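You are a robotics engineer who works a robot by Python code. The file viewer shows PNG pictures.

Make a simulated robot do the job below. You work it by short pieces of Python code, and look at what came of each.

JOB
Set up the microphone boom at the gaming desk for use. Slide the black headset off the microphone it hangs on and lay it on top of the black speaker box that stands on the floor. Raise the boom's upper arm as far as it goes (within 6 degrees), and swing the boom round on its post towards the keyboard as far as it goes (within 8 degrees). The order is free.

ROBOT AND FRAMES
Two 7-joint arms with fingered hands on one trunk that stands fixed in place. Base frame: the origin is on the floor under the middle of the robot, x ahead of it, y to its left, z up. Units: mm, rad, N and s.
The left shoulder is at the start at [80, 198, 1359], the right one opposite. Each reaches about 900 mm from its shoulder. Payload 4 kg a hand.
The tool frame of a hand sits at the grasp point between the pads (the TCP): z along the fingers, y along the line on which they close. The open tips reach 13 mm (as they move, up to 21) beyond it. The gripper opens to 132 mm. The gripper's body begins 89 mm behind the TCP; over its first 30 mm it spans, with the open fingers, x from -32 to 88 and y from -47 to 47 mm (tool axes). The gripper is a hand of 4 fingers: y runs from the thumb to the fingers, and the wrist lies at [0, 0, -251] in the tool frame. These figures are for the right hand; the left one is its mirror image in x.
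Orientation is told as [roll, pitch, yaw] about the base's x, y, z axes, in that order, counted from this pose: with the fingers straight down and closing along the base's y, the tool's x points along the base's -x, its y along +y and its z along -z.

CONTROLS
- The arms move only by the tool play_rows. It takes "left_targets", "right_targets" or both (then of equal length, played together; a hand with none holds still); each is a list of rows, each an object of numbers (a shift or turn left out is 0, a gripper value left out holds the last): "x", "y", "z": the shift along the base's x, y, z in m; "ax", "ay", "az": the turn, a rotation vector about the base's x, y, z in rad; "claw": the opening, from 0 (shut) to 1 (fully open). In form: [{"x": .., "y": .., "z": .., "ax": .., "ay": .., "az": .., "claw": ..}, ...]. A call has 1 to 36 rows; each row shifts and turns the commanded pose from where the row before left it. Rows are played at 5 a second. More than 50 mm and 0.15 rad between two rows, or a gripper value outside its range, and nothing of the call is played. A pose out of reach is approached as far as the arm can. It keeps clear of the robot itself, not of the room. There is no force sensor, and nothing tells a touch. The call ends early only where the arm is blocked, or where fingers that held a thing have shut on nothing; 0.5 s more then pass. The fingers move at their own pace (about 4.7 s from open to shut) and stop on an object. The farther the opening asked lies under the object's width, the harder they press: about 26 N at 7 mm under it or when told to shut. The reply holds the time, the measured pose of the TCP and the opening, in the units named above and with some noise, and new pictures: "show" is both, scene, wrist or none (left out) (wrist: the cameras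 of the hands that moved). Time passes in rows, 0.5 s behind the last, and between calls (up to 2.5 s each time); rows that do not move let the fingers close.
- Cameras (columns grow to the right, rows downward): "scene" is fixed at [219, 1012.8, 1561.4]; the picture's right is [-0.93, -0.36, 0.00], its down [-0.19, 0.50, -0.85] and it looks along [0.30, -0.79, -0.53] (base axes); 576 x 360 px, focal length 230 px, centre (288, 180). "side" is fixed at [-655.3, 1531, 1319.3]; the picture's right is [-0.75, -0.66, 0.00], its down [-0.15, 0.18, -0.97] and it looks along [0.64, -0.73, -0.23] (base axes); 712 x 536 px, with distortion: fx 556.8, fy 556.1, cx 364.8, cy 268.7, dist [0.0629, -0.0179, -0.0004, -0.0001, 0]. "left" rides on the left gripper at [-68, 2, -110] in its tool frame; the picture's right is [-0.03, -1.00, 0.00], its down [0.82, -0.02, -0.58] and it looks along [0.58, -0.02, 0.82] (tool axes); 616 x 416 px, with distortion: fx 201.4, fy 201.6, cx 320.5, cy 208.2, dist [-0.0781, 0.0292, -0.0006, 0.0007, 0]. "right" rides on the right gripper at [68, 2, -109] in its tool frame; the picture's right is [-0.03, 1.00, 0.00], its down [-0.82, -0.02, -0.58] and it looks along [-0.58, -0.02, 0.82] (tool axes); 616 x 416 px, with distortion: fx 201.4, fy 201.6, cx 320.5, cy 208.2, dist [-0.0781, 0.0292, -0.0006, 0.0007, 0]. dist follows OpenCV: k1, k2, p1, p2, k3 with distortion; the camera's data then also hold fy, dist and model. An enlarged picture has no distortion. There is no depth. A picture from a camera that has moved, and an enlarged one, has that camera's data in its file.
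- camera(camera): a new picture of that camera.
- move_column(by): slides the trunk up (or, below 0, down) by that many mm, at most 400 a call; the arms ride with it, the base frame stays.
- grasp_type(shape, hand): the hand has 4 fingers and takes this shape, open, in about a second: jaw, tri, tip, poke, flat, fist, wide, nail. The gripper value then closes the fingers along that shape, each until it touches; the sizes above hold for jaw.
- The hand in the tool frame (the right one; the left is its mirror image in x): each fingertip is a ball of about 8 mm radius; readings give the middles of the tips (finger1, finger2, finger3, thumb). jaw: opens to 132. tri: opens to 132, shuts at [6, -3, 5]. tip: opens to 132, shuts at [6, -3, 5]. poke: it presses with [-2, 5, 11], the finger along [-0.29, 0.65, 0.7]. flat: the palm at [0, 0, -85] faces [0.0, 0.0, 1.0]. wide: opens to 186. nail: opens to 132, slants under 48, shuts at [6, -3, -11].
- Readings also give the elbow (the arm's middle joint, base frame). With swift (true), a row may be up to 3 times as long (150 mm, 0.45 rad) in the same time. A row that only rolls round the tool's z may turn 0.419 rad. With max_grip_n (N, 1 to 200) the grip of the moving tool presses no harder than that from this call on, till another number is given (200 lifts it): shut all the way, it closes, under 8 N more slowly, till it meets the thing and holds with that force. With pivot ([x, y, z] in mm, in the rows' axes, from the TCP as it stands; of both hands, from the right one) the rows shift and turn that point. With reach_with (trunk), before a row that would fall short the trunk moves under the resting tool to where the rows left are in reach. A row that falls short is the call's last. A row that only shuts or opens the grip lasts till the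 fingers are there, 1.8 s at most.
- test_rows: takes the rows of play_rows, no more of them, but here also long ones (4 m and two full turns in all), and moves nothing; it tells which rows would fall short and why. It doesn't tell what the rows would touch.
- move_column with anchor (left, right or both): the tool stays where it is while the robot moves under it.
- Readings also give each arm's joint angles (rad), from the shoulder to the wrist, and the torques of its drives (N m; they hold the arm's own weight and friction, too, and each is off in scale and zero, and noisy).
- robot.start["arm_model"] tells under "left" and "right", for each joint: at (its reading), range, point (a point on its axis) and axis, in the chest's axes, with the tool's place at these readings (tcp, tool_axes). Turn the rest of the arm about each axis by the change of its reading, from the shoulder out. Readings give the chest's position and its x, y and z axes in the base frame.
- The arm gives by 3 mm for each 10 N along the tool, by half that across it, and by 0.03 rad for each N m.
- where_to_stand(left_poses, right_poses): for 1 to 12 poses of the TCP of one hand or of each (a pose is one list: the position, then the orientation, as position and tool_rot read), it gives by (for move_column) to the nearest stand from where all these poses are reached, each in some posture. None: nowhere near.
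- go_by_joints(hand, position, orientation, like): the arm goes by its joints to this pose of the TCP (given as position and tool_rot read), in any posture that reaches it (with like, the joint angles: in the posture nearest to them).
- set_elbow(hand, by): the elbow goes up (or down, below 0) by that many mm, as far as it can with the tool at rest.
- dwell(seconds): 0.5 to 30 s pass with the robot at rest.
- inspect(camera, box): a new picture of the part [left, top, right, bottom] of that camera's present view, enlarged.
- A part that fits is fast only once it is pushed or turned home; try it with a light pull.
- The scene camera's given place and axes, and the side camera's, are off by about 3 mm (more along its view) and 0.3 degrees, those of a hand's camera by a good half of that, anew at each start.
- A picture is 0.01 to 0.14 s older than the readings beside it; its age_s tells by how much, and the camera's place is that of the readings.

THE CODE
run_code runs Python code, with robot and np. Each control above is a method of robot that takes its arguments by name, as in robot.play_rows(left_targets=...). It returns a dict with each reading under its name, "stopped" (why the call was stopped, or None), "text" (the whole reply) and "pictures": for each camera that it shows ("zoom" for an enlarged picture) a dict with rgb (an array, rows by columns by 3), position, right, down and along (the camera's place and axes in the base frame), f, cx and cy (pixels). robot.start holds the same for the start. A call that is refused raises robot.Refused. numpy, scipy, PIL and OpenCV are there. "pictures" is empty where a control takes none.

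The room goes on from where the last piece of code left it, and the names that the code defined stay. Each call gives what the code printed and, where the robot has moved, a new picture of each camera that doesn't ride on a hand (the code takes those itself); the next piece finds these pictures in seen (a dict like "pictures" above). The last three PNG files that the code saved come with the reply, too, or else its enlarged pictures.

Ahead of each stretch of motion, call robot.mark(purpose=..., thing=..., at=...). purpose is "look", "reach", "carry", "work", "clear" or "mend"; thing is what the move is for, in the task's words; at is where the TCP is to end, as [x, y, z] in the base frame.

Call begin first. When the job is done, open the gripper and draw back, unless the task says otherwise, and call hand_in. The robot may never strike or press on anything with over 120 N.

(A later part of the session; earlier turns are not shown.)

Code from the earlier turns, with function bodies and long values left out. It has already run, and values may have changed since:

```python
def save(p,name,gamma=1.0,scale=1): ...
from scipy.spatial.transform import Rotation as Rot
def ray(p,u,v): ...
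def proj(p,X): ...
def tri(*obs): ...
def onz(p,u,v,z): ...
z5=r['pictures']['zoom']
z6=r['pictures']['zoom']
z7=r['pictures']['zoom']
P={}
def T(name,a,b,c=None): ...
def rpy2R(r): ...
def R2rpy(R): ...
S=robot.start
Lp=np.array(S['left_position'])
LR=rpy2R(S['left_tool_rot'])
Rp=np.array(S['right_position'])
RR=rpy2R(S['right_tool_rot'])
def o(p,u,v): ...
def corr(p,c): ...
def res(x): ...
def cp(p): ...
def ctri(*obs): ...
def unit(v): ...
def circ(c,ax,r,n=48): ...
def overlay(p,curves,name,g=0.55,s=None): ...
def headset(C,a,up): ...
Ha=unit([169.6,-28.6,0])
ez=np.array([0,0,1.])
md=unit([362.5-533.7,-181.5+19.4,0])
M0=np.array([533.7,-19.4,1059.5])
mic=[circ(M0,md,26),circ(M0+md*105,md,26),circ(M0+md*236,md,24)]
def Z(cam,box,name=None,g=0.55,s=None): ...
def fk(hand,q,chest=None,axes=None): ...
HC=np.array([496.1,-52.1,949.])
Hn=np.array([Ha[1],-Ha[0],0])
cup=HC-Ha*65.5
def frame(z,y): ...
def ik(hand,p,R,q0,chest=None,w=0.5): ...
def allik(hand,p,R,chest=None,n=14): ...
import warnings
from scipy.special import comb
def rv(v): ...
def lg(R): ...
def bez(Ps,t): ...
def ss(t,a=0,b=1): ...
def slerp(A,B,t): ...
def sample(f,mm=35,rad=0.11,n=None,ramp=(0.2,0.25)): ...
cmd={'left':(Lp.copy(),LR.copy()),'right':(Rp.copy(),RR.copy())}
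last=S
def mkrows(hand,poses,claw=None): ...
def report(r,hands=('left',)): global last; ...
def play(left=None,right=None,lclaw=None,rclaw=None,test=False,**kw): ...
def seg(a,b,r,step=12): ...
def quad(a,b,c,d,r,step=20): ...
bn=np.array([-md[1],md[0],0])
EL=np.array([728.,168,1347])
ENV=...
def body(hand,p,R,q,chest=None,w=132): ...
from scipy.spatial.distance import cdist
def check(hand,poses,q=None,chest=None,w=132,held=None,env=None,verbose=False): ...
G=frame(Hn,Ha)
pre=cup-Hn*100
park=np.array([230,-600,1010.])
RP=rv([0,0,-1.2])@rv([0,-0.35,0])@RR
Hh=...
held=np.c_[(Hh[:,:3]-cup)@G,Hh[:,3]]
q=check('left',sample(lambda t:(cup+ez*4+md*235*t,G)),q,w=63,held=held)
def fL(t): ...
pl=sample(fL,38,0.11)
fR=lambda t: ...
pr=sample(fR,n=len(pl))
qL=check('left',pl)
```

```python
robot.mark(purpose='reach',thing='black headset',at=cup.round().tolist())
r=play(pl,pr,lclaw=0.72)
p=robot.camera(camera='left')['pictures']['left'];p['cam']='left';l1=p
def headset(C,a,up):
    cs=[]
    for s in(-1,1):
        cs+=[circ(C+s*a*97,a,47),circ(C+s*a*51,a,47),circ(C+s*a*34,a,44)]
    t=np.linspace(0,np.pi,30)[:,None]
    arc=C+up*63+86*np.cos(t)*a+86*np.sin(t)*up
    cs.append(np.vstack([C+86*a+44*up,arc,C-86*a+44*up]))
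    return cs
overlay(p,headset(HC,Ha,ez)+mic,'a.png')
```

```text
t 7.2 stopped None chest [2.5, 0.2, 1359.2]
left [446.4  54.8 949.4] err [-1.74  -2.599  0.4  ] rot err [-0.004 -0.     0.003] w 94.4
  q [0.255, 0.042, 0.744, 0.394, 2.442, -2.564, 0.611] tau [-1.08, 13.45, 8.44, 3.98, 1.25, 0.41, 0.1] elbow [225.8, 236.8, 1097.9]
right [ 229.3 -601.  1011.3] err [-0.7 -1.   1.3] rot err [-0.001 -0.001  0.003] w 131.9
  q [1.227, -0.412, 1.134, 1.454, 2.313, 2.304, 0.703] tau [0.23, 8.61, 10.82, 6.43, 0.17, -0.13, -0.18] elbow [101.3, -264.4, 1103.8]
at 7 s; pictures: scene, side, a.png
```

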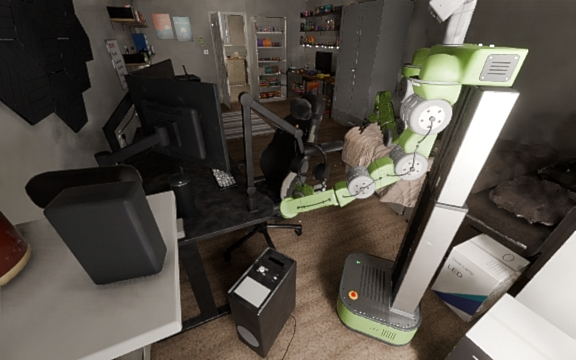

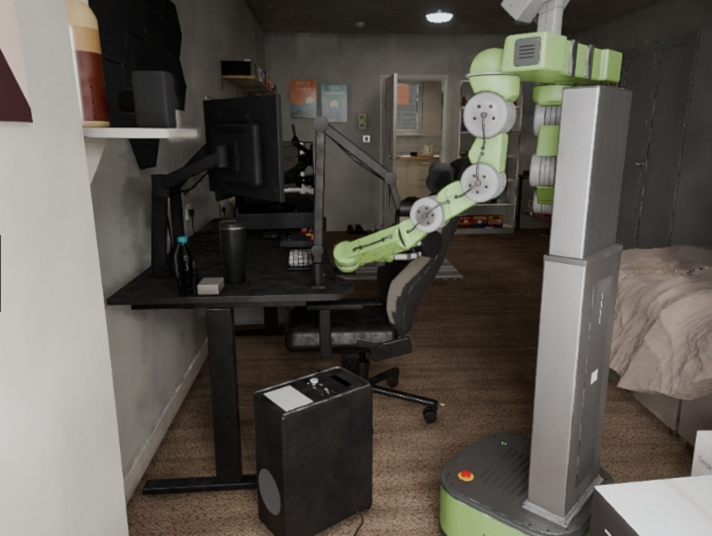

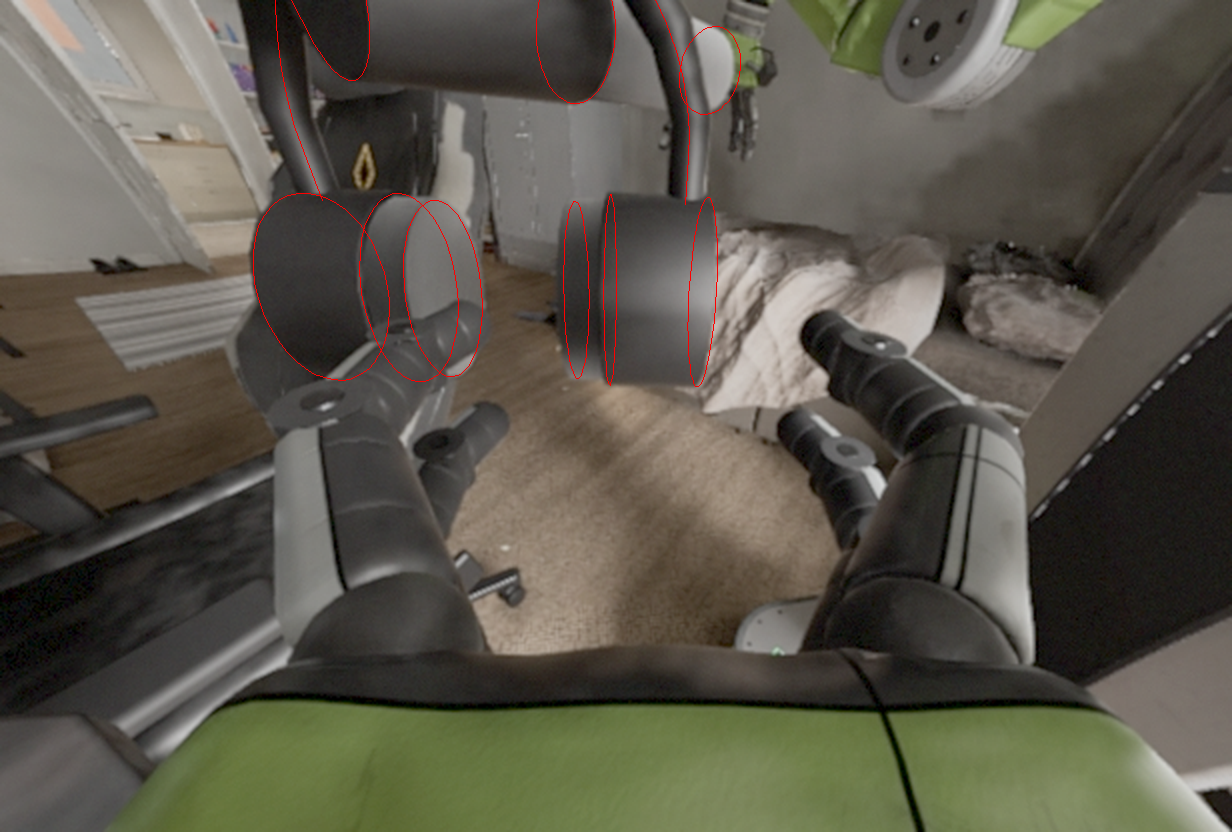

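```python
cup=HC-Ha*64.5
off=np.array([-1.7,-2.5,0.4])
gp=cup-Hn*3-off
p0=cmd['left'][0]
ps=sample(lambda t:(p0+(gp-p0)*t,G),22)
r=play(ps+[ps[-1]]*2,lclaw=[0.72]*(len(ps)-2)+[0.66,0.6,0.40,0.40])
print(r['left_fingertips'])
def cam(n='left'):
    p=robot.camera(camera=n)['pictures'][n];p['cam']=n;return p
l2=cam();overlay(l2,headset(HC,Ha,ez)+mic,'a.png')
overlay(Z('scene',[275,120,355,190]),headset(HC,Ha,ez)+mic,'b.png')
```

```text
t 10.2 stopped None chest [2.3, -0.1, 1359.2]
left [433.8 -35.5 949.8] err [-0.897  0.416  1.2  ] rot err [-0.003  0.003 -0.002] w 59.5
  q [0.035, -0.087, 0.768, 0.552, 2.281, -2.199, 0.433] tau [-1.28, 12.72, 8.18, 4.35, 1.29, 0.31, 0.08] elbow [198.8, 203.3, 1085.2]
[[-18.2, 38.2, 4.0], [17.5, 38.6, 5.0], [18.3, -38.0, 5.1], [-17.8, -36.8, 4.9]]
at 10 s; pictures: scene, side, a.png, b.png
```

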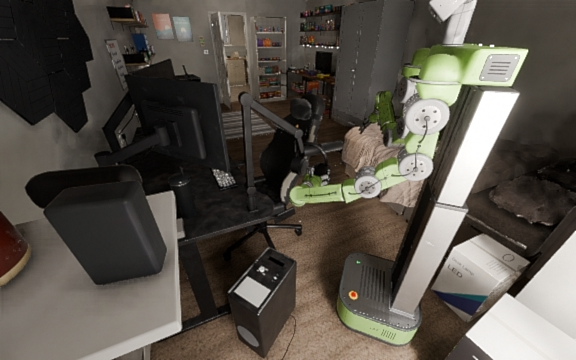

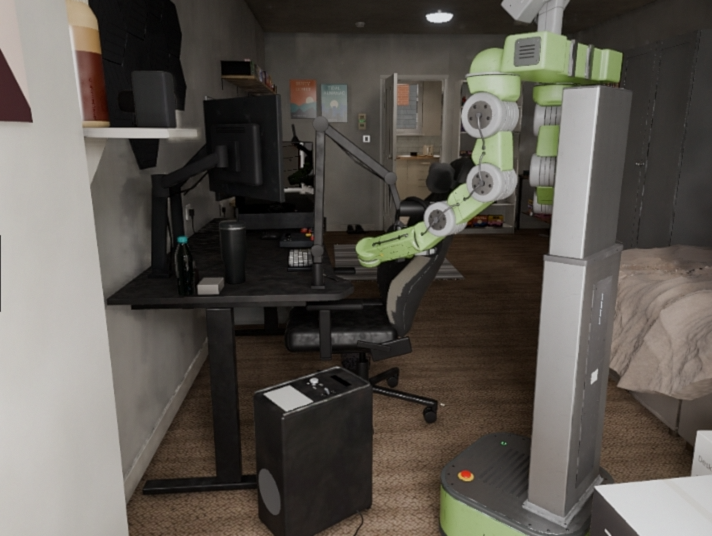

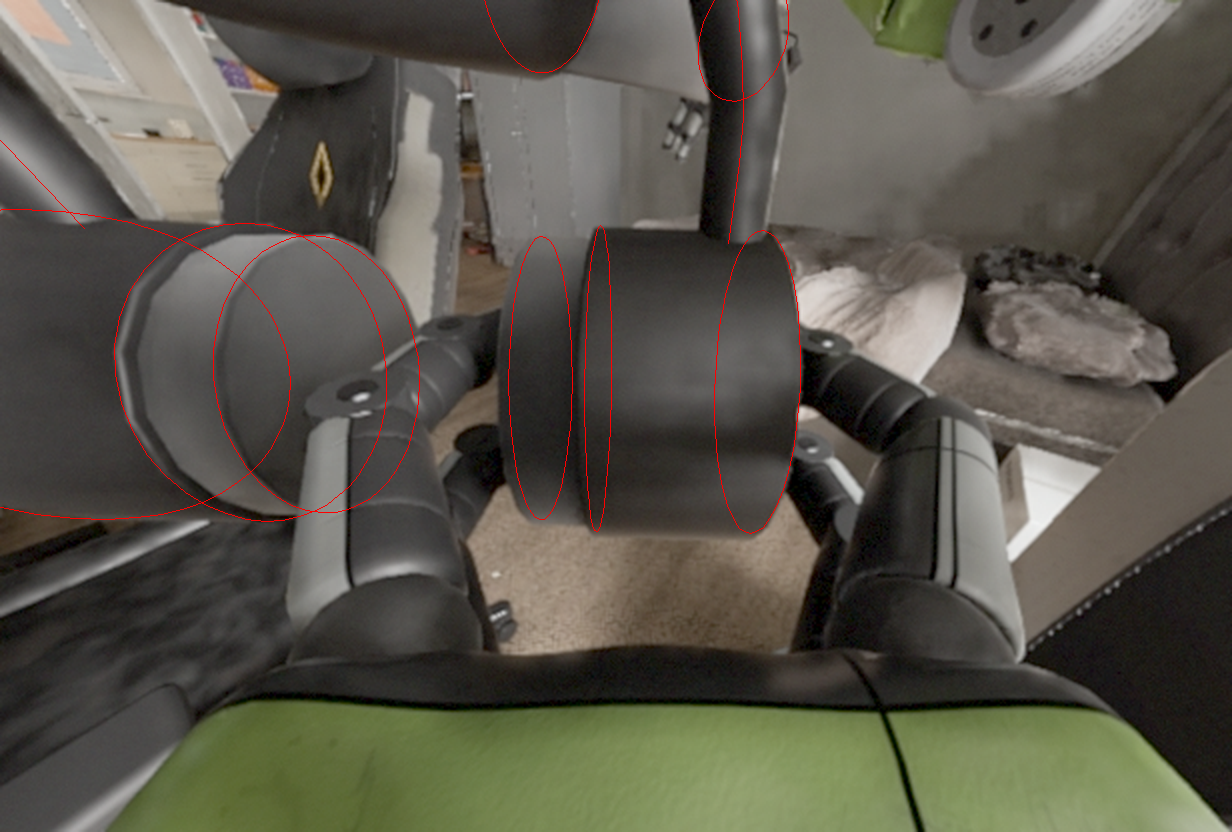

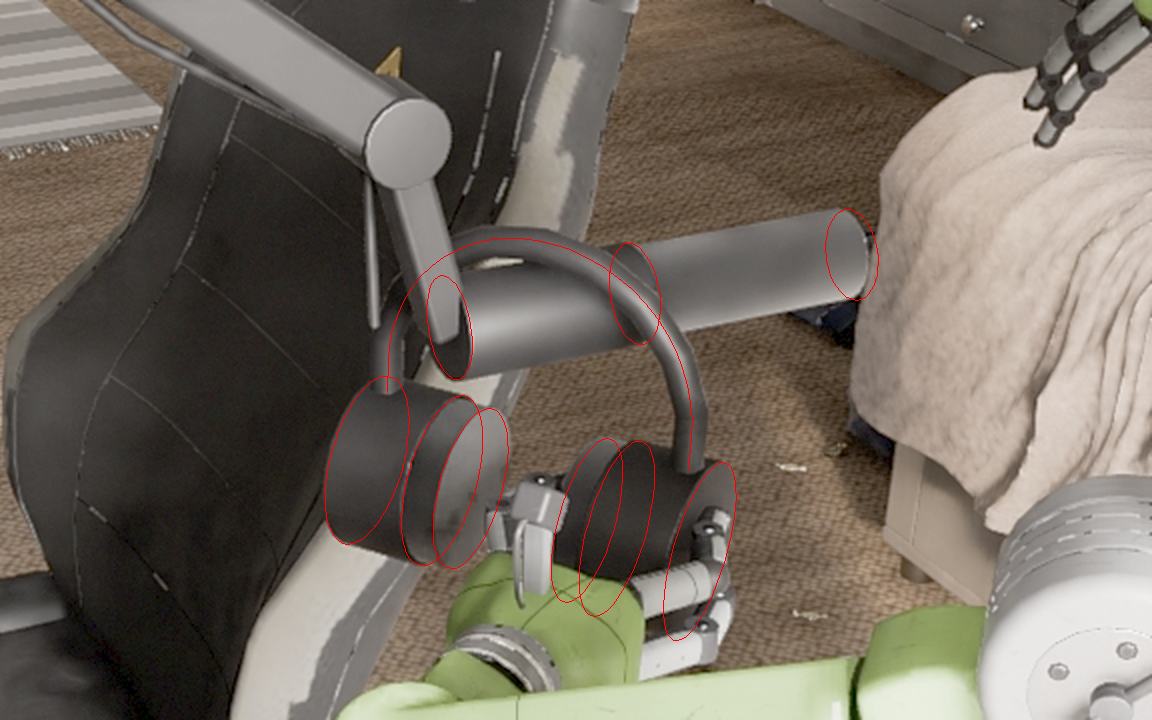

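```python
mp=np.array(last['left_position']);mR=rpy2R(last['left_tool_rot'])
held=np.c_[(Hh[:,:3]-mp)@mR,Hh[:,3]]
hC=(HC-mp)@mR;ha=Ha@mR;hup=ez@mR;print(hC,ha,hup)
bu=unit([-0.187,-0.982,0]);bv=np.array([-bu[1],bu[0],0]);B0=np.array([643.4,505.2,478.])
def PF(phi):
    up=bu*np.cos(phi)-ez*np.sin(phi);x=-up;return np.stack([x,bv,np.cross(x,bv)],1)
Cf=B0+bu*113+ez*52
Tf=Cf-PF(0.28)@hC;print('final TCP',Tf)
g0=cmd['left'][0]
slide=sample(lambda t:(g0+md*235*t+ez*7*ss(t,0,0.08),G),20)
e0=slide[-1][0]
DROP=270
above=Tf+[-35,40,DROP+70]
fC=lambda t:(bez([e0,e0+[-15,0,-190],[330,150,830],above],t),slerp(G,PF(0.1),ss(t,0.03,1.0)))
carry=sample(fC,34,0.1)
q=check('left',slide,w=60,held=held)
q=check('left',carry,q,w=60,held=held,verbose=True)
for i in range(0,14): check('left',carry[i:i+1],q,w=60,held=held,env={'mic':ENV['mic']})
for d in range(0,DROP+1,45): check('left',[(above-ez*d,PF(0.1))],q,chest=np.array(last['chest position'])-ez*d,w=60,held=held,env={k:ENV[k] for k in('desk','monitor','post')})
for d in range(0,DROP+1,90): check('right',[(cmd['right'][0]-ez*d,cmd['right'][1])],chest=np.array(last['chest position'])-ez*d,env={k:ENV[k] for k in('mic','chair')})
check('left',[(Tf,PF(0.28))],q,chest=np.array(last['chest position'])-ez*DROP,w=90,held=held)
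play(slide[1::2]+[slide[-1]]+carry[1::2],test=True);
```

```text
[ 0.691 64.207  5.869] [-0.002  1.    -0.002] [-1.    -0.002  0.003]
final TCP [558.76 403.96 535.45]
left 16 ik err 0.0 max dq 0.08 {'post': (191, 0), 'upper': (86, 1), 'mic': (52, 9), 'monitor': (260, 0), 'desk': (184, 0), 'chair': (293, 7), 'shelf': (608, 0), 'held-post': (223, 0), 'held-upper': (25, 0), 'held-mic': (3, 0), 'held-monitor': (409, 0), 'held-desk': (198, 0), 'held-chair': (187, 9), 'held-shelf': (829, 0)} q [-0.568 -0.625  0.942  0.972  2.088 -1.403  0.096]
0 [ 264. -197.  953.] [-0.568 -0.618  0.935  0.965  2.091 -1.404  0.088] 0.0
1 [ 263. -197.  945.] [-0.568 -0.601  0.915  0.946  2.101 -1.408  0.066] 0.0
2 [ 263. -195.  932.] [-0.564 -0.573  0.882  0.915  2.116 -1.418  0.033] 0.0
3 [ 262. -191.  914.] [-0.55  -0.543  0.847  0.88   2.12  -1.436  0.002] 0.0
4 [ 263. -180.  893.] [-0.516 -0.528  0.824  0.852  2.092 -1.461 -0.01 ] 0.0
5 [ 266. -164.  874.] [-0.46  -0.54   0.829  0.847  2.021 -1.493  0.012] 0.0
6 [ 270. -143.  859.] [-0.391 -0.575  0.86   0.864  1.921 -1.532  0.06 ] 0.0
7 [ 275. -121.  848.] [-0.322 -0.618  0.902  0.892  1.819 -1.577  0.118] 0.0
8 [281. -98. 841.] [-0.258 -0.659  0.947  0.924  1.722 -1.627  0.177] 0.0
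9 [288. -74. 835.] [-0.2   -0.696  0.991  0.956  1.633 -1.68   0.231] 0.0
10 [295. -50. 831.] [-0.148 -0.727  1.034  0.986  1.55  -1.734  0.28 ] 0.0
11 [303. -26. 829.] [-0.102 -0.751  1.073  1.013  1.473 -1.788  0.322] 0.0
12 [311.  -1. 828.] [-0.061 -0.768  1.109  1.036  1.401 -1.841  0.358] 0.0
13 [319.  24. 827.] [-0.023 -0.777  1.14   1.055  1.332 -1.891  0.386] 0.0
14 [329.  50. 827.] [ 0.011 -0.779  1.167  1.069  1.267 -1.939  0.408] 0.0
15 [338.  76. 828.] [ 0.042 -0.772  1.188  1.079  1.203 -1.982  0.421] 0.0
16 [349. 103. 830.] [ 0.073 -0.757  1.203  1.084  1.141 -2.021  0.427] 0.0
17 [360. 130. 832.] [ 0.102 -0.733  1.212  1.084  1.08  -2.055  0.424] 0.0
18 [372. 158. 835.] [ 0.132 -0.7    1.214  1.079  1.02  -2.082  0.413] 0.0
19 [384. 187. 838.] [ 0.163 -0.658  1.209  1.069  0.96  -2.103  0.393] 0.0
20 [397. 216. 842.] [ 0.194 -0.606  1.196  1.055  0.901 -2.116  0.366] 0.0
21 [411. 245. 845.] [ 0.227 -0.544  1.176  1.035  0.843 -2.121  0.33 ] 0.0
22 [426. 274. 849.] [ 0.261 -0.473  1.148  1.009  0.789 -2.119  0.288] 0.0
23 [441. 303. 854.] [ 0.296 -0.392  1.113  0.977  0.738 -2.109  0.242] 0.0
24 [457. 333. 858.] [ 0.331 -0.301  1.071  0.937  0.691 -2.092  0.192] 0.0
25 [472. 359. 862.] [ 0.363 -0.209  1.026  0.893  0.654 -2.072  0.144] 0.0
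26 [485. 382. 866.] [ 0.391 -0.121  0.981  0.849  0.626 -2.05   0.102] 0.0
27 [497. 401. 869.] [ 0.415 -0.041  0.937  0.806  0.605 -2.029  0.067] 0.0
28 [506. 417. 871.] [ 0.434  0.03   0.897  0.768  0.589 -2.009  0.038] 0.0
29 [514. 429. 873.] [ 0.448  0.089  0.863  0.735  0.578 -1.992  0.015] 0.0
30 [519. 437. 874.] [ 0.458  0.133  0.836  0.71   0.571 -1.979 -0.002] 0.0
31 [523. 442. 875.] [ 0.465  0.16   0.819  0.695  0.567 -1.971 -0.012] 0.0
32 [524. 444. 875.] [ 0.467  0.169  0.813  0.69   0.566 -1.968 -0.015] 0.0
left 33 ik err 0.0 max dq 0.1 {'post': (241, 24), 'upper': (197, 0), 'mic': (71, 0), 'monitor': (147, 32), 'desk': (178, 23), 'chair': (308, 2), 'shelf': (337, 32), 'held-post': (122, 26), 'held-upper': (172, 15), 'held-mic': (2, 3), 'held-monitor': (184, 30), 'held-desk': (65, 22), 'held-chair': (192, 3), 'held-shelf': (494, 32)} q [ 0.467  0.169  0.813  0.69   0.566 -1.968 -0.015]
left 1 ik err 0.0 max dq 1.5 {'mic': (71, 0), 'held-mic': (17, 0)} q [-0.568 -0.545  0.755  1.125  2.067 -1.397  0.143]
left 1 ik err 0.0 max dq 1.51 {'mic': (78, 0), 'held-mic': (12, 0)} q [-0.568 -0.531  0.741  1.101  2.078 -1.4    0.118]
left 1 ik err 0.0 max dq 1.53 {'mic': (90, 0), 'held-mic': (6, 0)} q [-0.564 -0.51   0.721  1.062  2.095 -1.41   0.081]
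left 1 ik err 0.0 max dq 1.54 {'mic': (105, 0), 'held-mic': (2, 0)} q [-0.55  -0.488  0.699  1.016  2.101 -1.429  0.045]
left 1 ik err 0.0 max dq 1.51 {'mic': (119, 0), 'held-mic': (5, 0)} q [-0.516 -0.479  0.688  0.979  2.076 -1.457  0.031]
left 1 ik err 0.0 max dq 1.44 {'mic': (132, 0), 'held-mic': (15, 0)} q [-0.46  -0.494  0.701  0.967  2.008 -1.493  0.052]
left 1 ik err 0.0 max dq 1.35 {'mic': (142, 0), 'held-mic': (28, 0)} q [-0.391 -0.531  0.737  0.979  1.913 -1.537  0.101]
left 1 ik err 0.0 max dq 1.25 {'mic': (149, 0), 'held-mic': (40, 0)} q [-0.322 -0.574  0.784  1.002  1.815 -1.588  0.159]
left 1 ik err 0.0 max dq 1.16 {'mic': (154, 0), 'held-mic': (52, 0)} q [-0.258 -0.616  0.835  1.027  1.722 -1.642  0.216]
left 1 ik err 0.0 max dq 1.07 {'mic': (157, 0), 'held-mic': (64, 0)} q [-0.2   -0.654  0.886  1.052  1.636 -1.699  0.27 ]
left 1 ik err 0.0 max dq 0.99 {'mic': (161, 0), 'held-mic': (76, 0)} q [-0.148 -0.687  0.936  1.075  1.556 -1.756  0.317]
left 1 ik err 0.0 max dq 0.92 {'mic': (164, 0), 'held-mic': (87, 0)} q [-0.102 -0.713  0.984  1.094  1.482 -1.812  0.357]
left 1 ik err 0.0 max dq 0.9 {'mic': (167, 0), 'held-mic': (99, 0)} q [-0.061 -0.733  1.029  1.108  1.412 -1.866  0.39 ]
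left 1 ik err 0.0 max dq 0.91 {'mic': (170, 0), 'held-mic': (111, 0)} q [-0.023 -0.746  1.069  1.119  1.345 -1.917  0.415]
left 1 ik err 0.0 max dq 0.0 {'desk': (219, 0), 'monitor': (147, 0), 'post': (249, 0), 'held-desk': (105, 0), 'held-monitor': (184, 0), 'held-post': (134, 0)} q [ 0.467  0.169  0.813  0.69   0.566 -1.968 -0.015]
left 1 ik err 0.0 max dq 0.0 {'desk': (203, 0), 'monitor': (148, 0), 'post': (249, 0), 'held-desk': (78, 0), 'held-monitor': (227, 0), 'held-post': (133, 0)} q [ 0.467  0.169  0.813  0.69   0.566 -1.968 -0.015]
left 1 ik err 0.0 max dq 0.0 {'desk': (196, 0), 'monitor': (158, 0), 'post': (249, 0), 'held-desk': (66, 0), 'held-monitor': (270, 0), 'held-post': (134, 0)} q [ 0.467  0.169  0.813  0.69   0.566 -1.968 -0.015]
left 1 ik err 0.0 max dq 0.0 {'desk': (196, 0), 'monitor': (175, 0), 'post': (249, 0), 'held-desk': (75, 0), 'held-monitor': (314, 0), 'held-post': (143, 0)} q [ 0.467  0.169  0.813  0.69   0.566 -1.968 -0.015]
left 1 ik err 0.0 max dq 0.0 {'desk': (185, 0), 'monitor': (199, 0), 'post': (249, 0), 'held-desk': (101, 0), 'held-monitor': (358, 0), 'held-post': (162, 0)} q [ 0.467  0.169  0.813  0.69   0.566 -1.968 -0.015]
left 1 ik err 0.0 max dq 0.0 {'desk': (178, 0), 'monitor': (228, 0), 'post': (249, 0), 'held-desk': (130, 0), 'held-monitor': (403, 0), 'held-post': (189, 0)} q [ 0.467  0.169  0.813  0.69   0.566 -1.968 -0.015]
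left 1 ik err 0.0 max dq 0.0 {'desk': (182, 0), 'monitor': (261, 0), 'post': (251, 0), 'held-desk': (159, 0), 'held-monitor': (447, 0), 'held-post': (222, 0)} q [ 0.467  0.169  0.813  0.69   0.566 -1.968 -0.015]
right 1 ik err 0.0 max dq 0.02 {'mic': (179, 0), 'chair': (244, 0)} q [ 1.209 -0.406  1.128  1.451  2.304  2.301  0.722]
right 1 ik err 0.0 max dq 0.02 {'mic': (179, 0), 'chair': (261, 0)} q [ 1.209 -0.406  1.128  1.451  2.304  2.301  0.722]
right 1 ik err 0.0 max dq 0.02 {'mic': (197, 0), 'chair': (283, 0)} q [ 1.209 -0.406  1.128  1.451  2.304  2.301  0.722]
right 1 ik err 0.0 max dq 0.02 {'mic': (185, 0), 'chair': (305, 0)} q [ 1.209 -0.406  1.128  1.451  2.304  2.301  0.722]
left 1 ik err 0.0 max dq 0.34 {'post': (174, 0), 'upper': (355, 0), 'mic': (343, 0), 'monitor': (306, 0), 'desk': (106, 0), 'chair': (501, 0), 'shelf': (633, 0), 'held-post': (250, 0), 'held-upper': (613, 0), 'held-mic': (601, 0), 'held-monitor': (511, 0), 'held-desk': (190, 0), 'held-chair': (482, 0), 'held-shelf': (810, 0)} q [ 0.289  0.241  0.591  0.652  0.231 -1.623  0.047]
every row is in reach
left fingertips at the last pose, as now bent (base frame): [[554.0, 416.0, 869.0], [561.0, 451.0, 873.0], [486.0, 465.0, 873.0], [481.0, 429.0, 869.0]]
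at 10 s; pictures: scene, side
```

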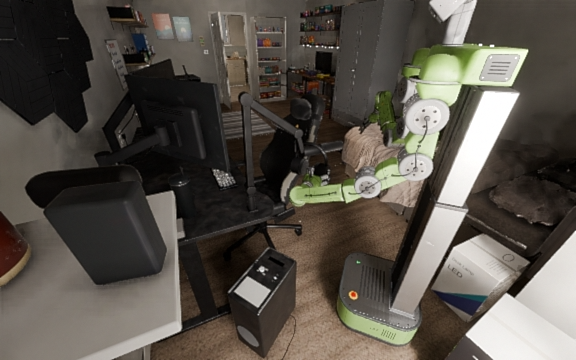

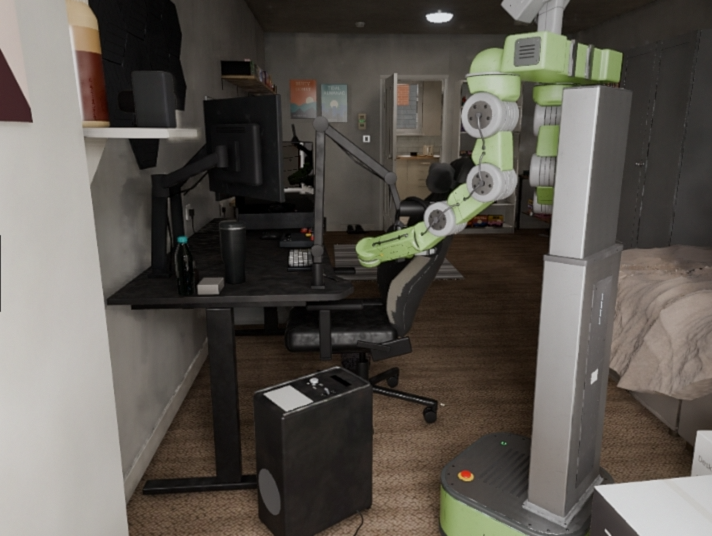

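```python
slide=sample(lambda t:(g0+md*250*t+ez*6*ss(t,0,0.08),G),20)
e0=slide[-1][0]
play(slide,test=True)
robot.mark(purpose='carry',thing='black headset',at=e0.round().tolist())
r=play(slide)
def meas(h='left'): return np.array(last[h+'_position']),rpy2R(last[h+'_tool_rot'])
def hs_now():
    p,R=meas();return headset(p+R@hC,R@ha,R@hup)
l3=cam();overlay(l3,hs_now(),'a.png')
overlay(Z('scene',[290,120,400,200]),hs_now()+mic,'b.png')
overlay(Z('side',[380,165,540,285]),hs_now()+mic,'c.png')
```

```text
every row is in reach
left fingertips at the last pose, as now bent (base frame): [[287.0, -222.0, 974.0], [287.0, -222.0, 938.0], [212.0, -209.0, 938.0], [213.0, -209.0, 974.0]]
t 14.1 stopped None chest [1.3, -0.7, 1360.2]
left [ 250.3 -211.2  955.5] err [-2.861 -3.397  0.9  ] rot err [0.    0.007 0.001] w 59.5
  q [-0.648, -0.642, 0.925, 1.009, 2.08, -1.309, 0.061] tau [-1.8, 7.31, 8.31, 6.59, 1.83, 0.05, -0.16] elbow [66.0, 209.5, 1074.9]
at 14 s; pictures: scene, side, a.png, b.png, c.png
```

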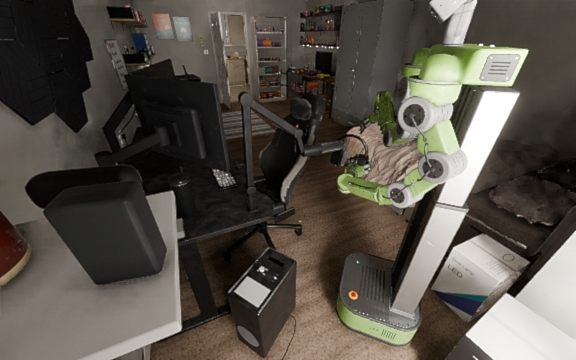

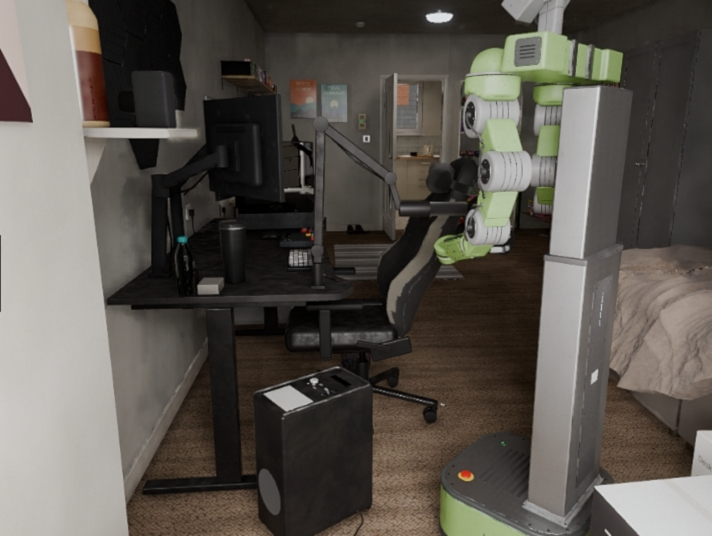

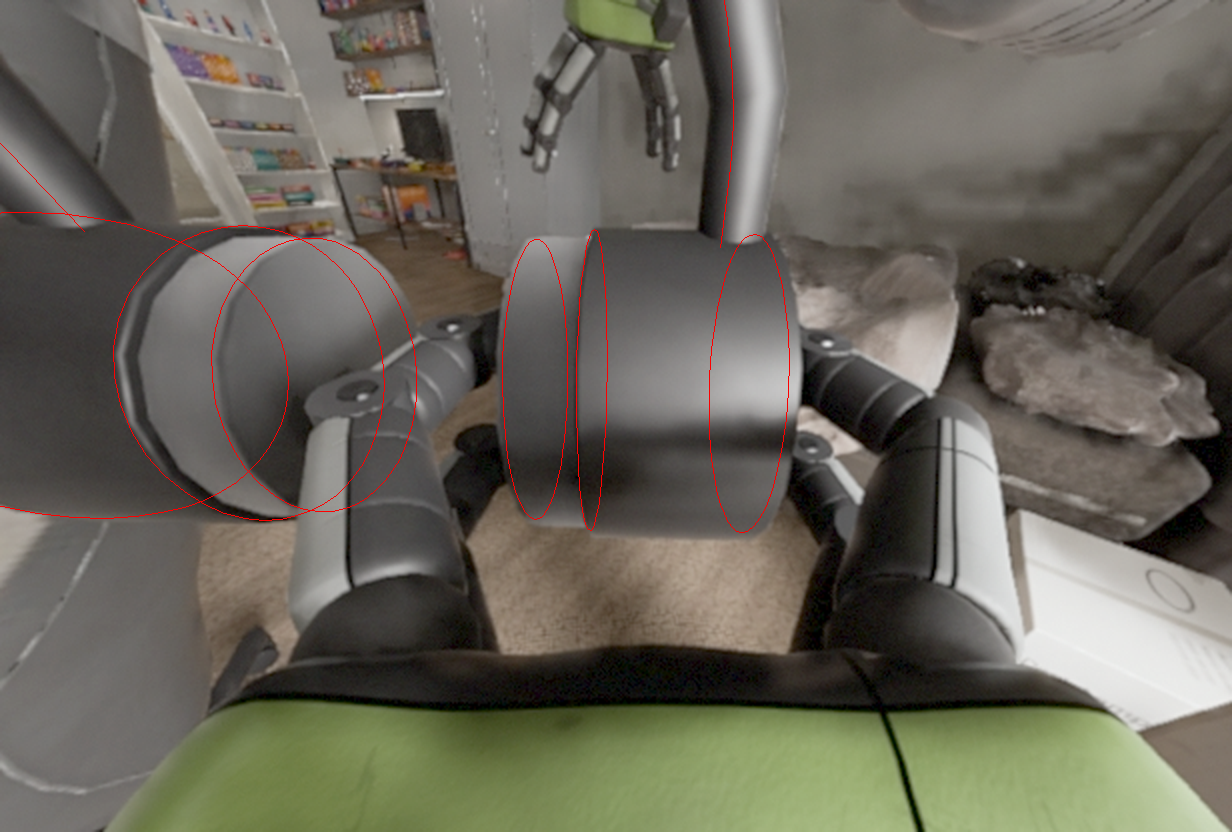

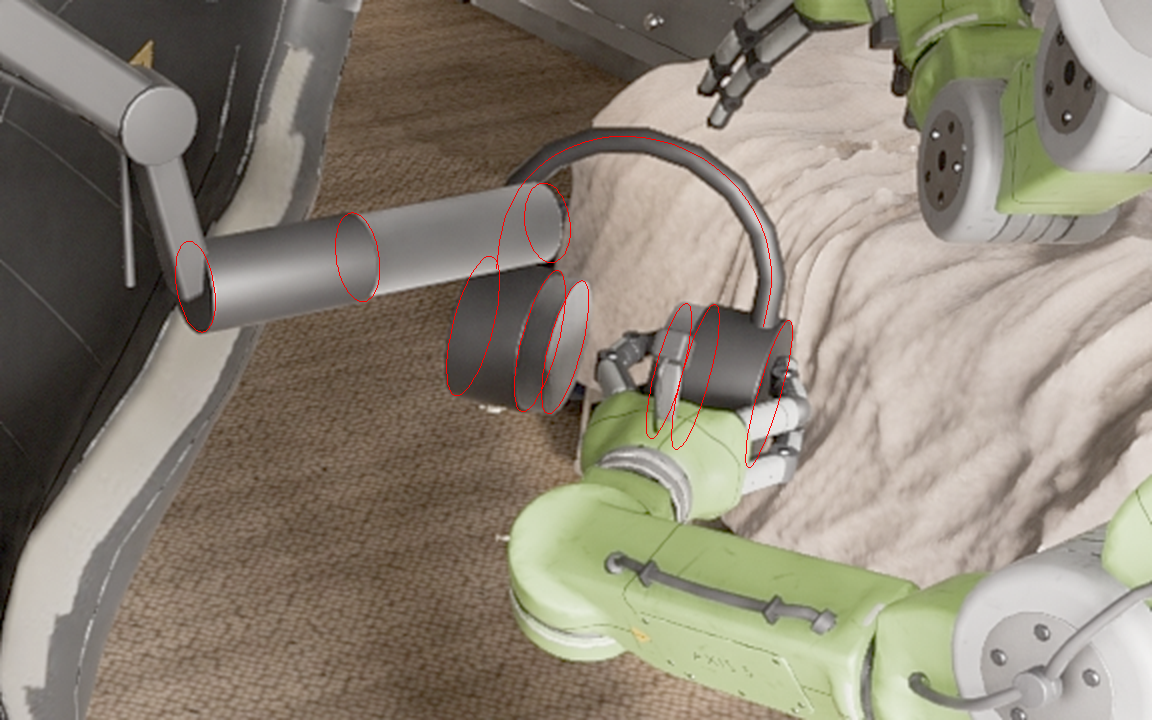

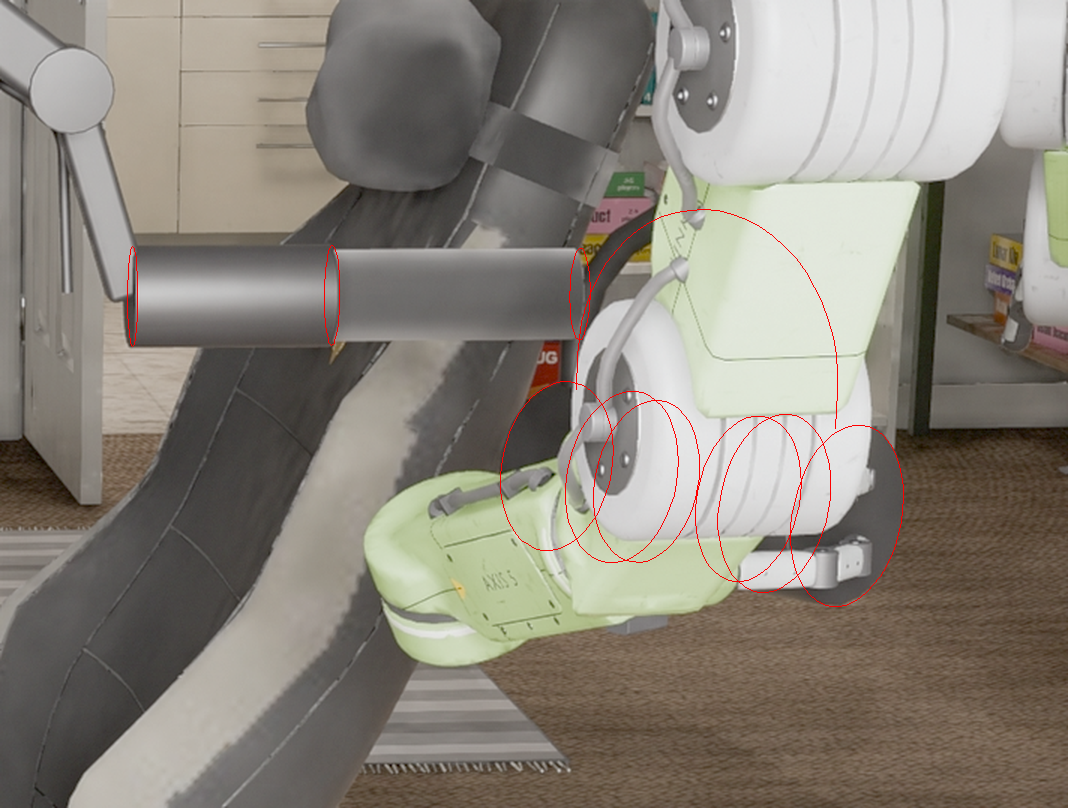

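```python
fC=lambda t:(bez([e0,e0+[-5,0,-195],[330,150,830],above],t),slerp(G,PF(0.15),ss(t,0.03,1.0)))
carry=sample(fC,35,0.1)
q=check('left',carry,w=60,held=held)
t_=play(carry,test=True)
if 'every row is in reach' in t_['text']:
    robot.mark(purpose='carry',thing='black headset',at=Tf.round().tolist())
    r=play(carry)
    if not r['stopped'] and r['left_gripper_width']>57:
        def column(by,**kw):
            z0=last['trunk travel left (down, up)'][0]
            r=robot.move_column(by=by,**kw)
            dz=z0-r['trunk travel left (down, up)'][0];print('trunk',dz,r['trunk travel left (down, up)'])
            for h in cmd:
                if kw.get('anchor') not in(h,'both'): cmd[h]=(cmd[h][0]+ez*by,cmd[h][1])
            report(r,('left','right'));return r
        r=column(-DROP)
l4=cam();overlay(l4,hs_now(),'a.png')
overlay(Z('scene',[215,225,325,320]),hs_now(),'b.png')
overlay(Z('side',[235,305,385,425]),hs_now(),'c.png')
```

```text
left 34 ik err 0.0 max dq 0.1 {'post': (237, 27), 'upper': (199, 17), 'mic': (78, 0), 'monitor': (146, 33), 'desk': (178, 23), 'chair': (311, 3), 'shelf': (348, 33), 'held-post': (122, 27), 'held-upper': (177, 16), 'held-mic': (14, 3), 'held-monitor': (184, 31), 'held-desk': (65, 22), 'held-chair': (194, 3), 'held-shelf': (494, 33)} q [ 0.447  0.139  0.824  0.714  0.507 -1.934 -0.015]
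every row is in reach
left fingertips at the last pose, as now bent (base frame): [[556.0, 417.0, 869.0], [562.0, 452.0, 874.0], [487.0, 466.0, 874.0], [482.0, 431.0, 869.0]]
t 21.8 stopped None chest [1.7, 0.3, 1358.0]
left [522.2 441.9 876.2] err [-1.56 -2.06  0.75] rot err [-0.003  0.005  0.005] w 59.5
  q [0.447, 0.082, 0.894, 0.71, 0.518, -1.953, 0.0] tau [-1.31, 18.45, 11.51, 6.21, 0.21, 0.17, 0.1] elbow [235.8, 273.2, 1127.3]
trunk -270.0 [-499.0, 341.0]
t 25.5 stopped None chest [2.0, -0.8, 1091.3]
left [519.5 441.  607.6] err [-4.26 -2.96  2.15] rot err [-0.003  0.005  0.005] w 59.3
  q [0.445, 0.091, 0.859, 0.745, 0.525, -1.965, 0.007] tau [-0.9, 18.53, 11.11, 6.12, 0.09, 0.25, 0.08] elbow [231.5, 269.4, 857.1]
right [ 228.1 -601.6  742.6] err [-1.9 -1.6  2.6] rot err [-0.001 -0.001  0.003] w 131.9
  q [1.23, -0.405, 1.122, 1.461, 2.314, 2.304, 0.7] tau [-0.39, 9.84, 10.59, 5.74, 0.21, -0.15, -0.07] elbow [106.7, -264.1, 834.6]
at 26 s; pictures: scene, side, a.png, b.png, c.png
```

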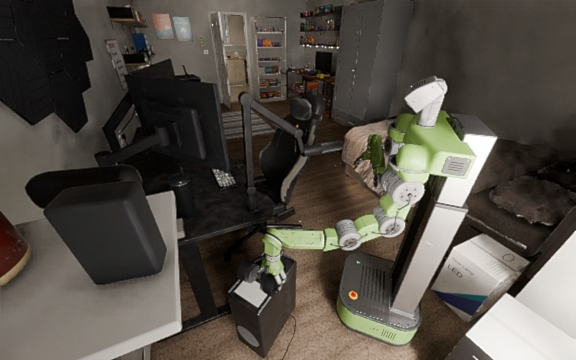

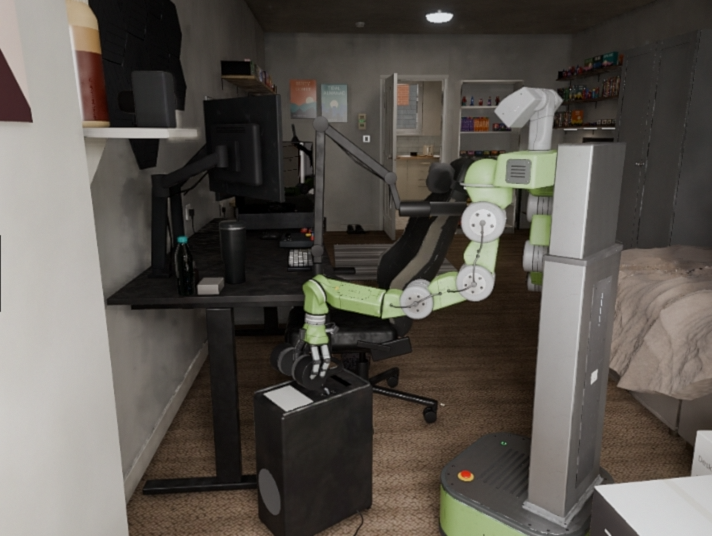

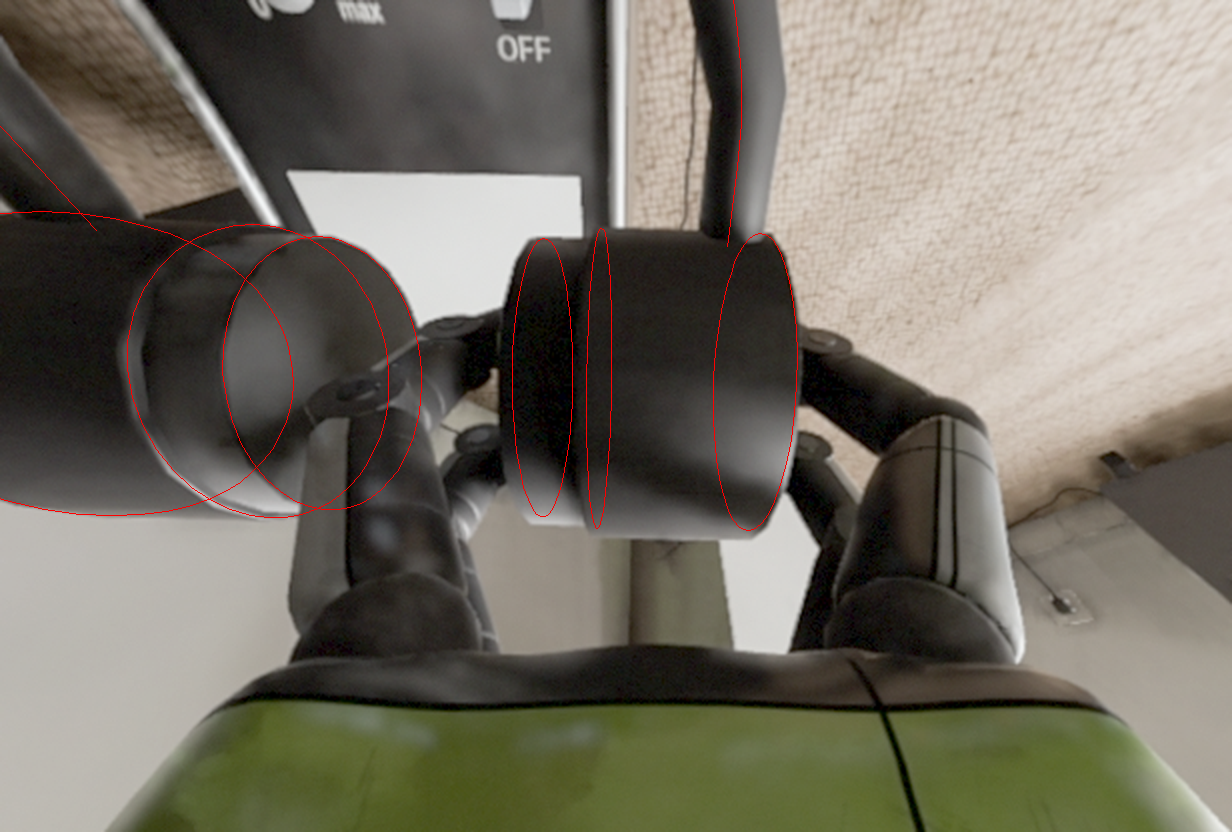

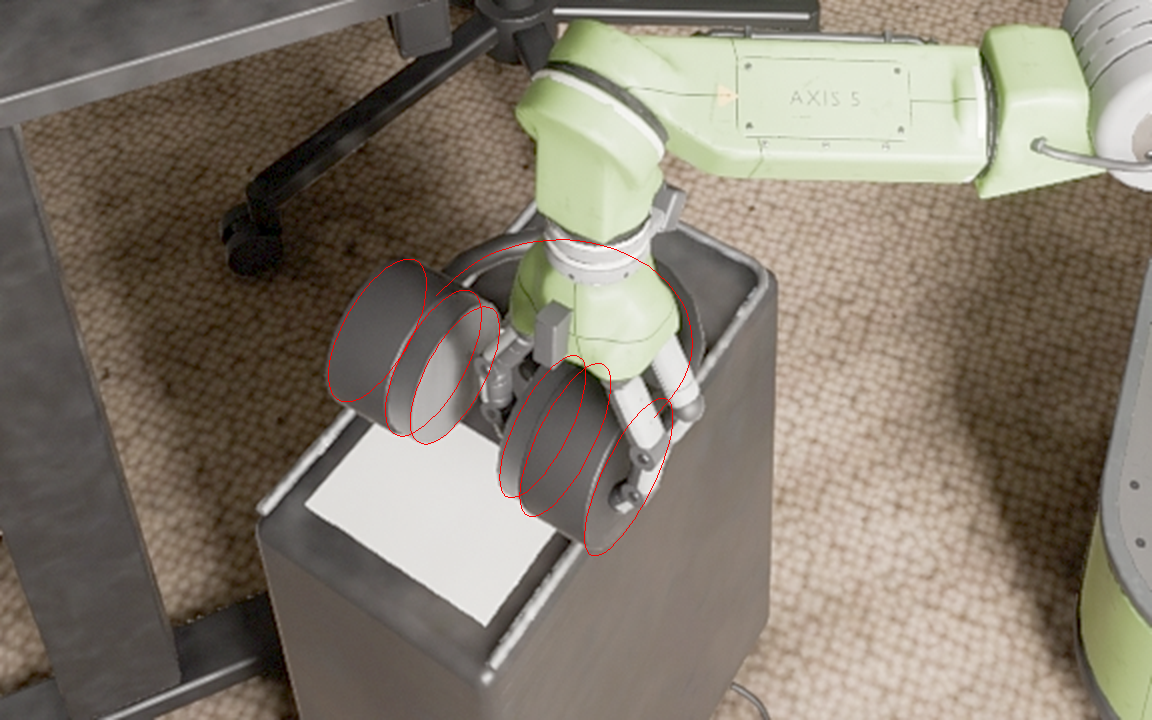

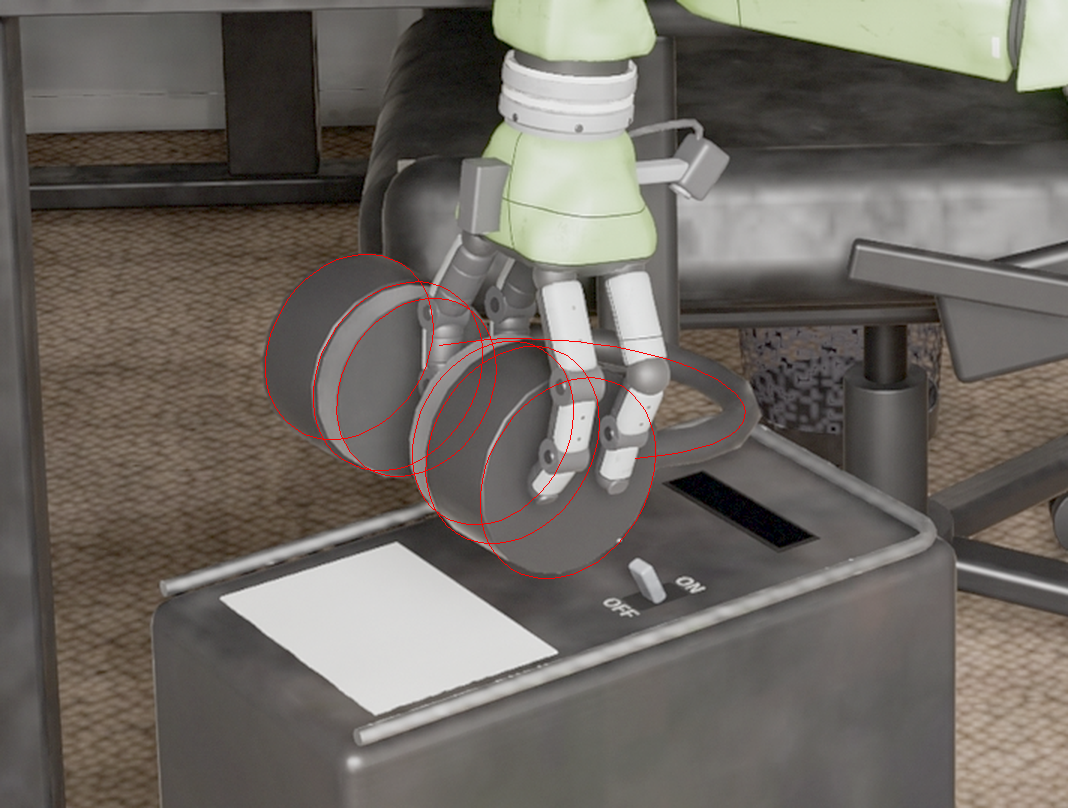

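```python
def box(X): d=np.array(X)-B0;return np.array([d@bu,d@bv,d[2]])
for n in('w1','w2','w3','w4','knob','switch','c1','c4'): print(n,box(P[n]))
ls=[cam() for i in range(6)]
def avg(ls):
    p=dict(ls[0])
    for k in('position','right','down','along'): p[k]=np.mean([l[k] for l in ls],0)
    p['rgb']=np.mean([l['rgb'] for l in ls],0).astype(np.uint8);return p
l4=avg(ls)
print('w2',box(onz(cp(l4),287/2,171/2,478.4)),'w3',box(onz(cp(l4),580/2,177/2,477.5)))
print(ctri(o(z5,421,156),o(z6,428,351),o(l4,287,171)),ctri(o(z5,527,229),o(z6,623,469),o(l4,580,177)))
print('rim',box(onz(cp(l4),620/2,10/2,482)),box(onz(cp(l4),618/2,220/2,482)),box(onz(cp(l4),272/2,218/2,482)),box(onz(cp(l4),135/2,10/2,482)))
RF=rv(-bu*0.04*np.sign(np.cross(bu,bv)[2]))@PF(0.27);print(RF@ha)
Cf=B0+bu*111-bv*8+ez*51.5;Tf=Cf-RF@hC
H=held[:,:3]@RF.T+Tf
for n,rr in(('knob',14),('switch',6)): print(n,(np.linalg.norm(H-P[n],axis=1)-held[:,3]).min()-rr)
overlay(z6,headset(Cf,RF@ha,RF@hup),'a.png');overlay(z7,headset(Cf,RF@ha,RF@hup),'b.png')
```

```text
w1 [20.197 75.459  1.076]
w2 [120.536  75.46    0.38 ]
w3 [120.237 -74.714  -0.469]
w4 [ 19.642 -74.412  -0.82 ]
knob [189.601  29.539  18.008]
switch [180.888 -55.302  19.612]
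c1 [ 0.359 94.621  3.833]
c4 [ -0.345 -94.64    3.978]
w2 [119.43   73.617   0.4  ] w3 [118.129 -76.814  -0.5  ]
(array([693.954, 373.979, 479.113]), [0.8, 0.8, 0.9]) (array([546.227, 402.721, 479.008]), [0.9, 1.4, 0.8])
rim [180.458 -97.552   4.   ] [ 98.742 -96.27    4.   ] [97.678 92.249  4.   ] [169.568  93.16    4.   ]
[ 0.981 -0.189 -0.038]
knob 19.73781565750903
switch 25.200445414300468
at 26 s; pictures: a.png, b.png
```

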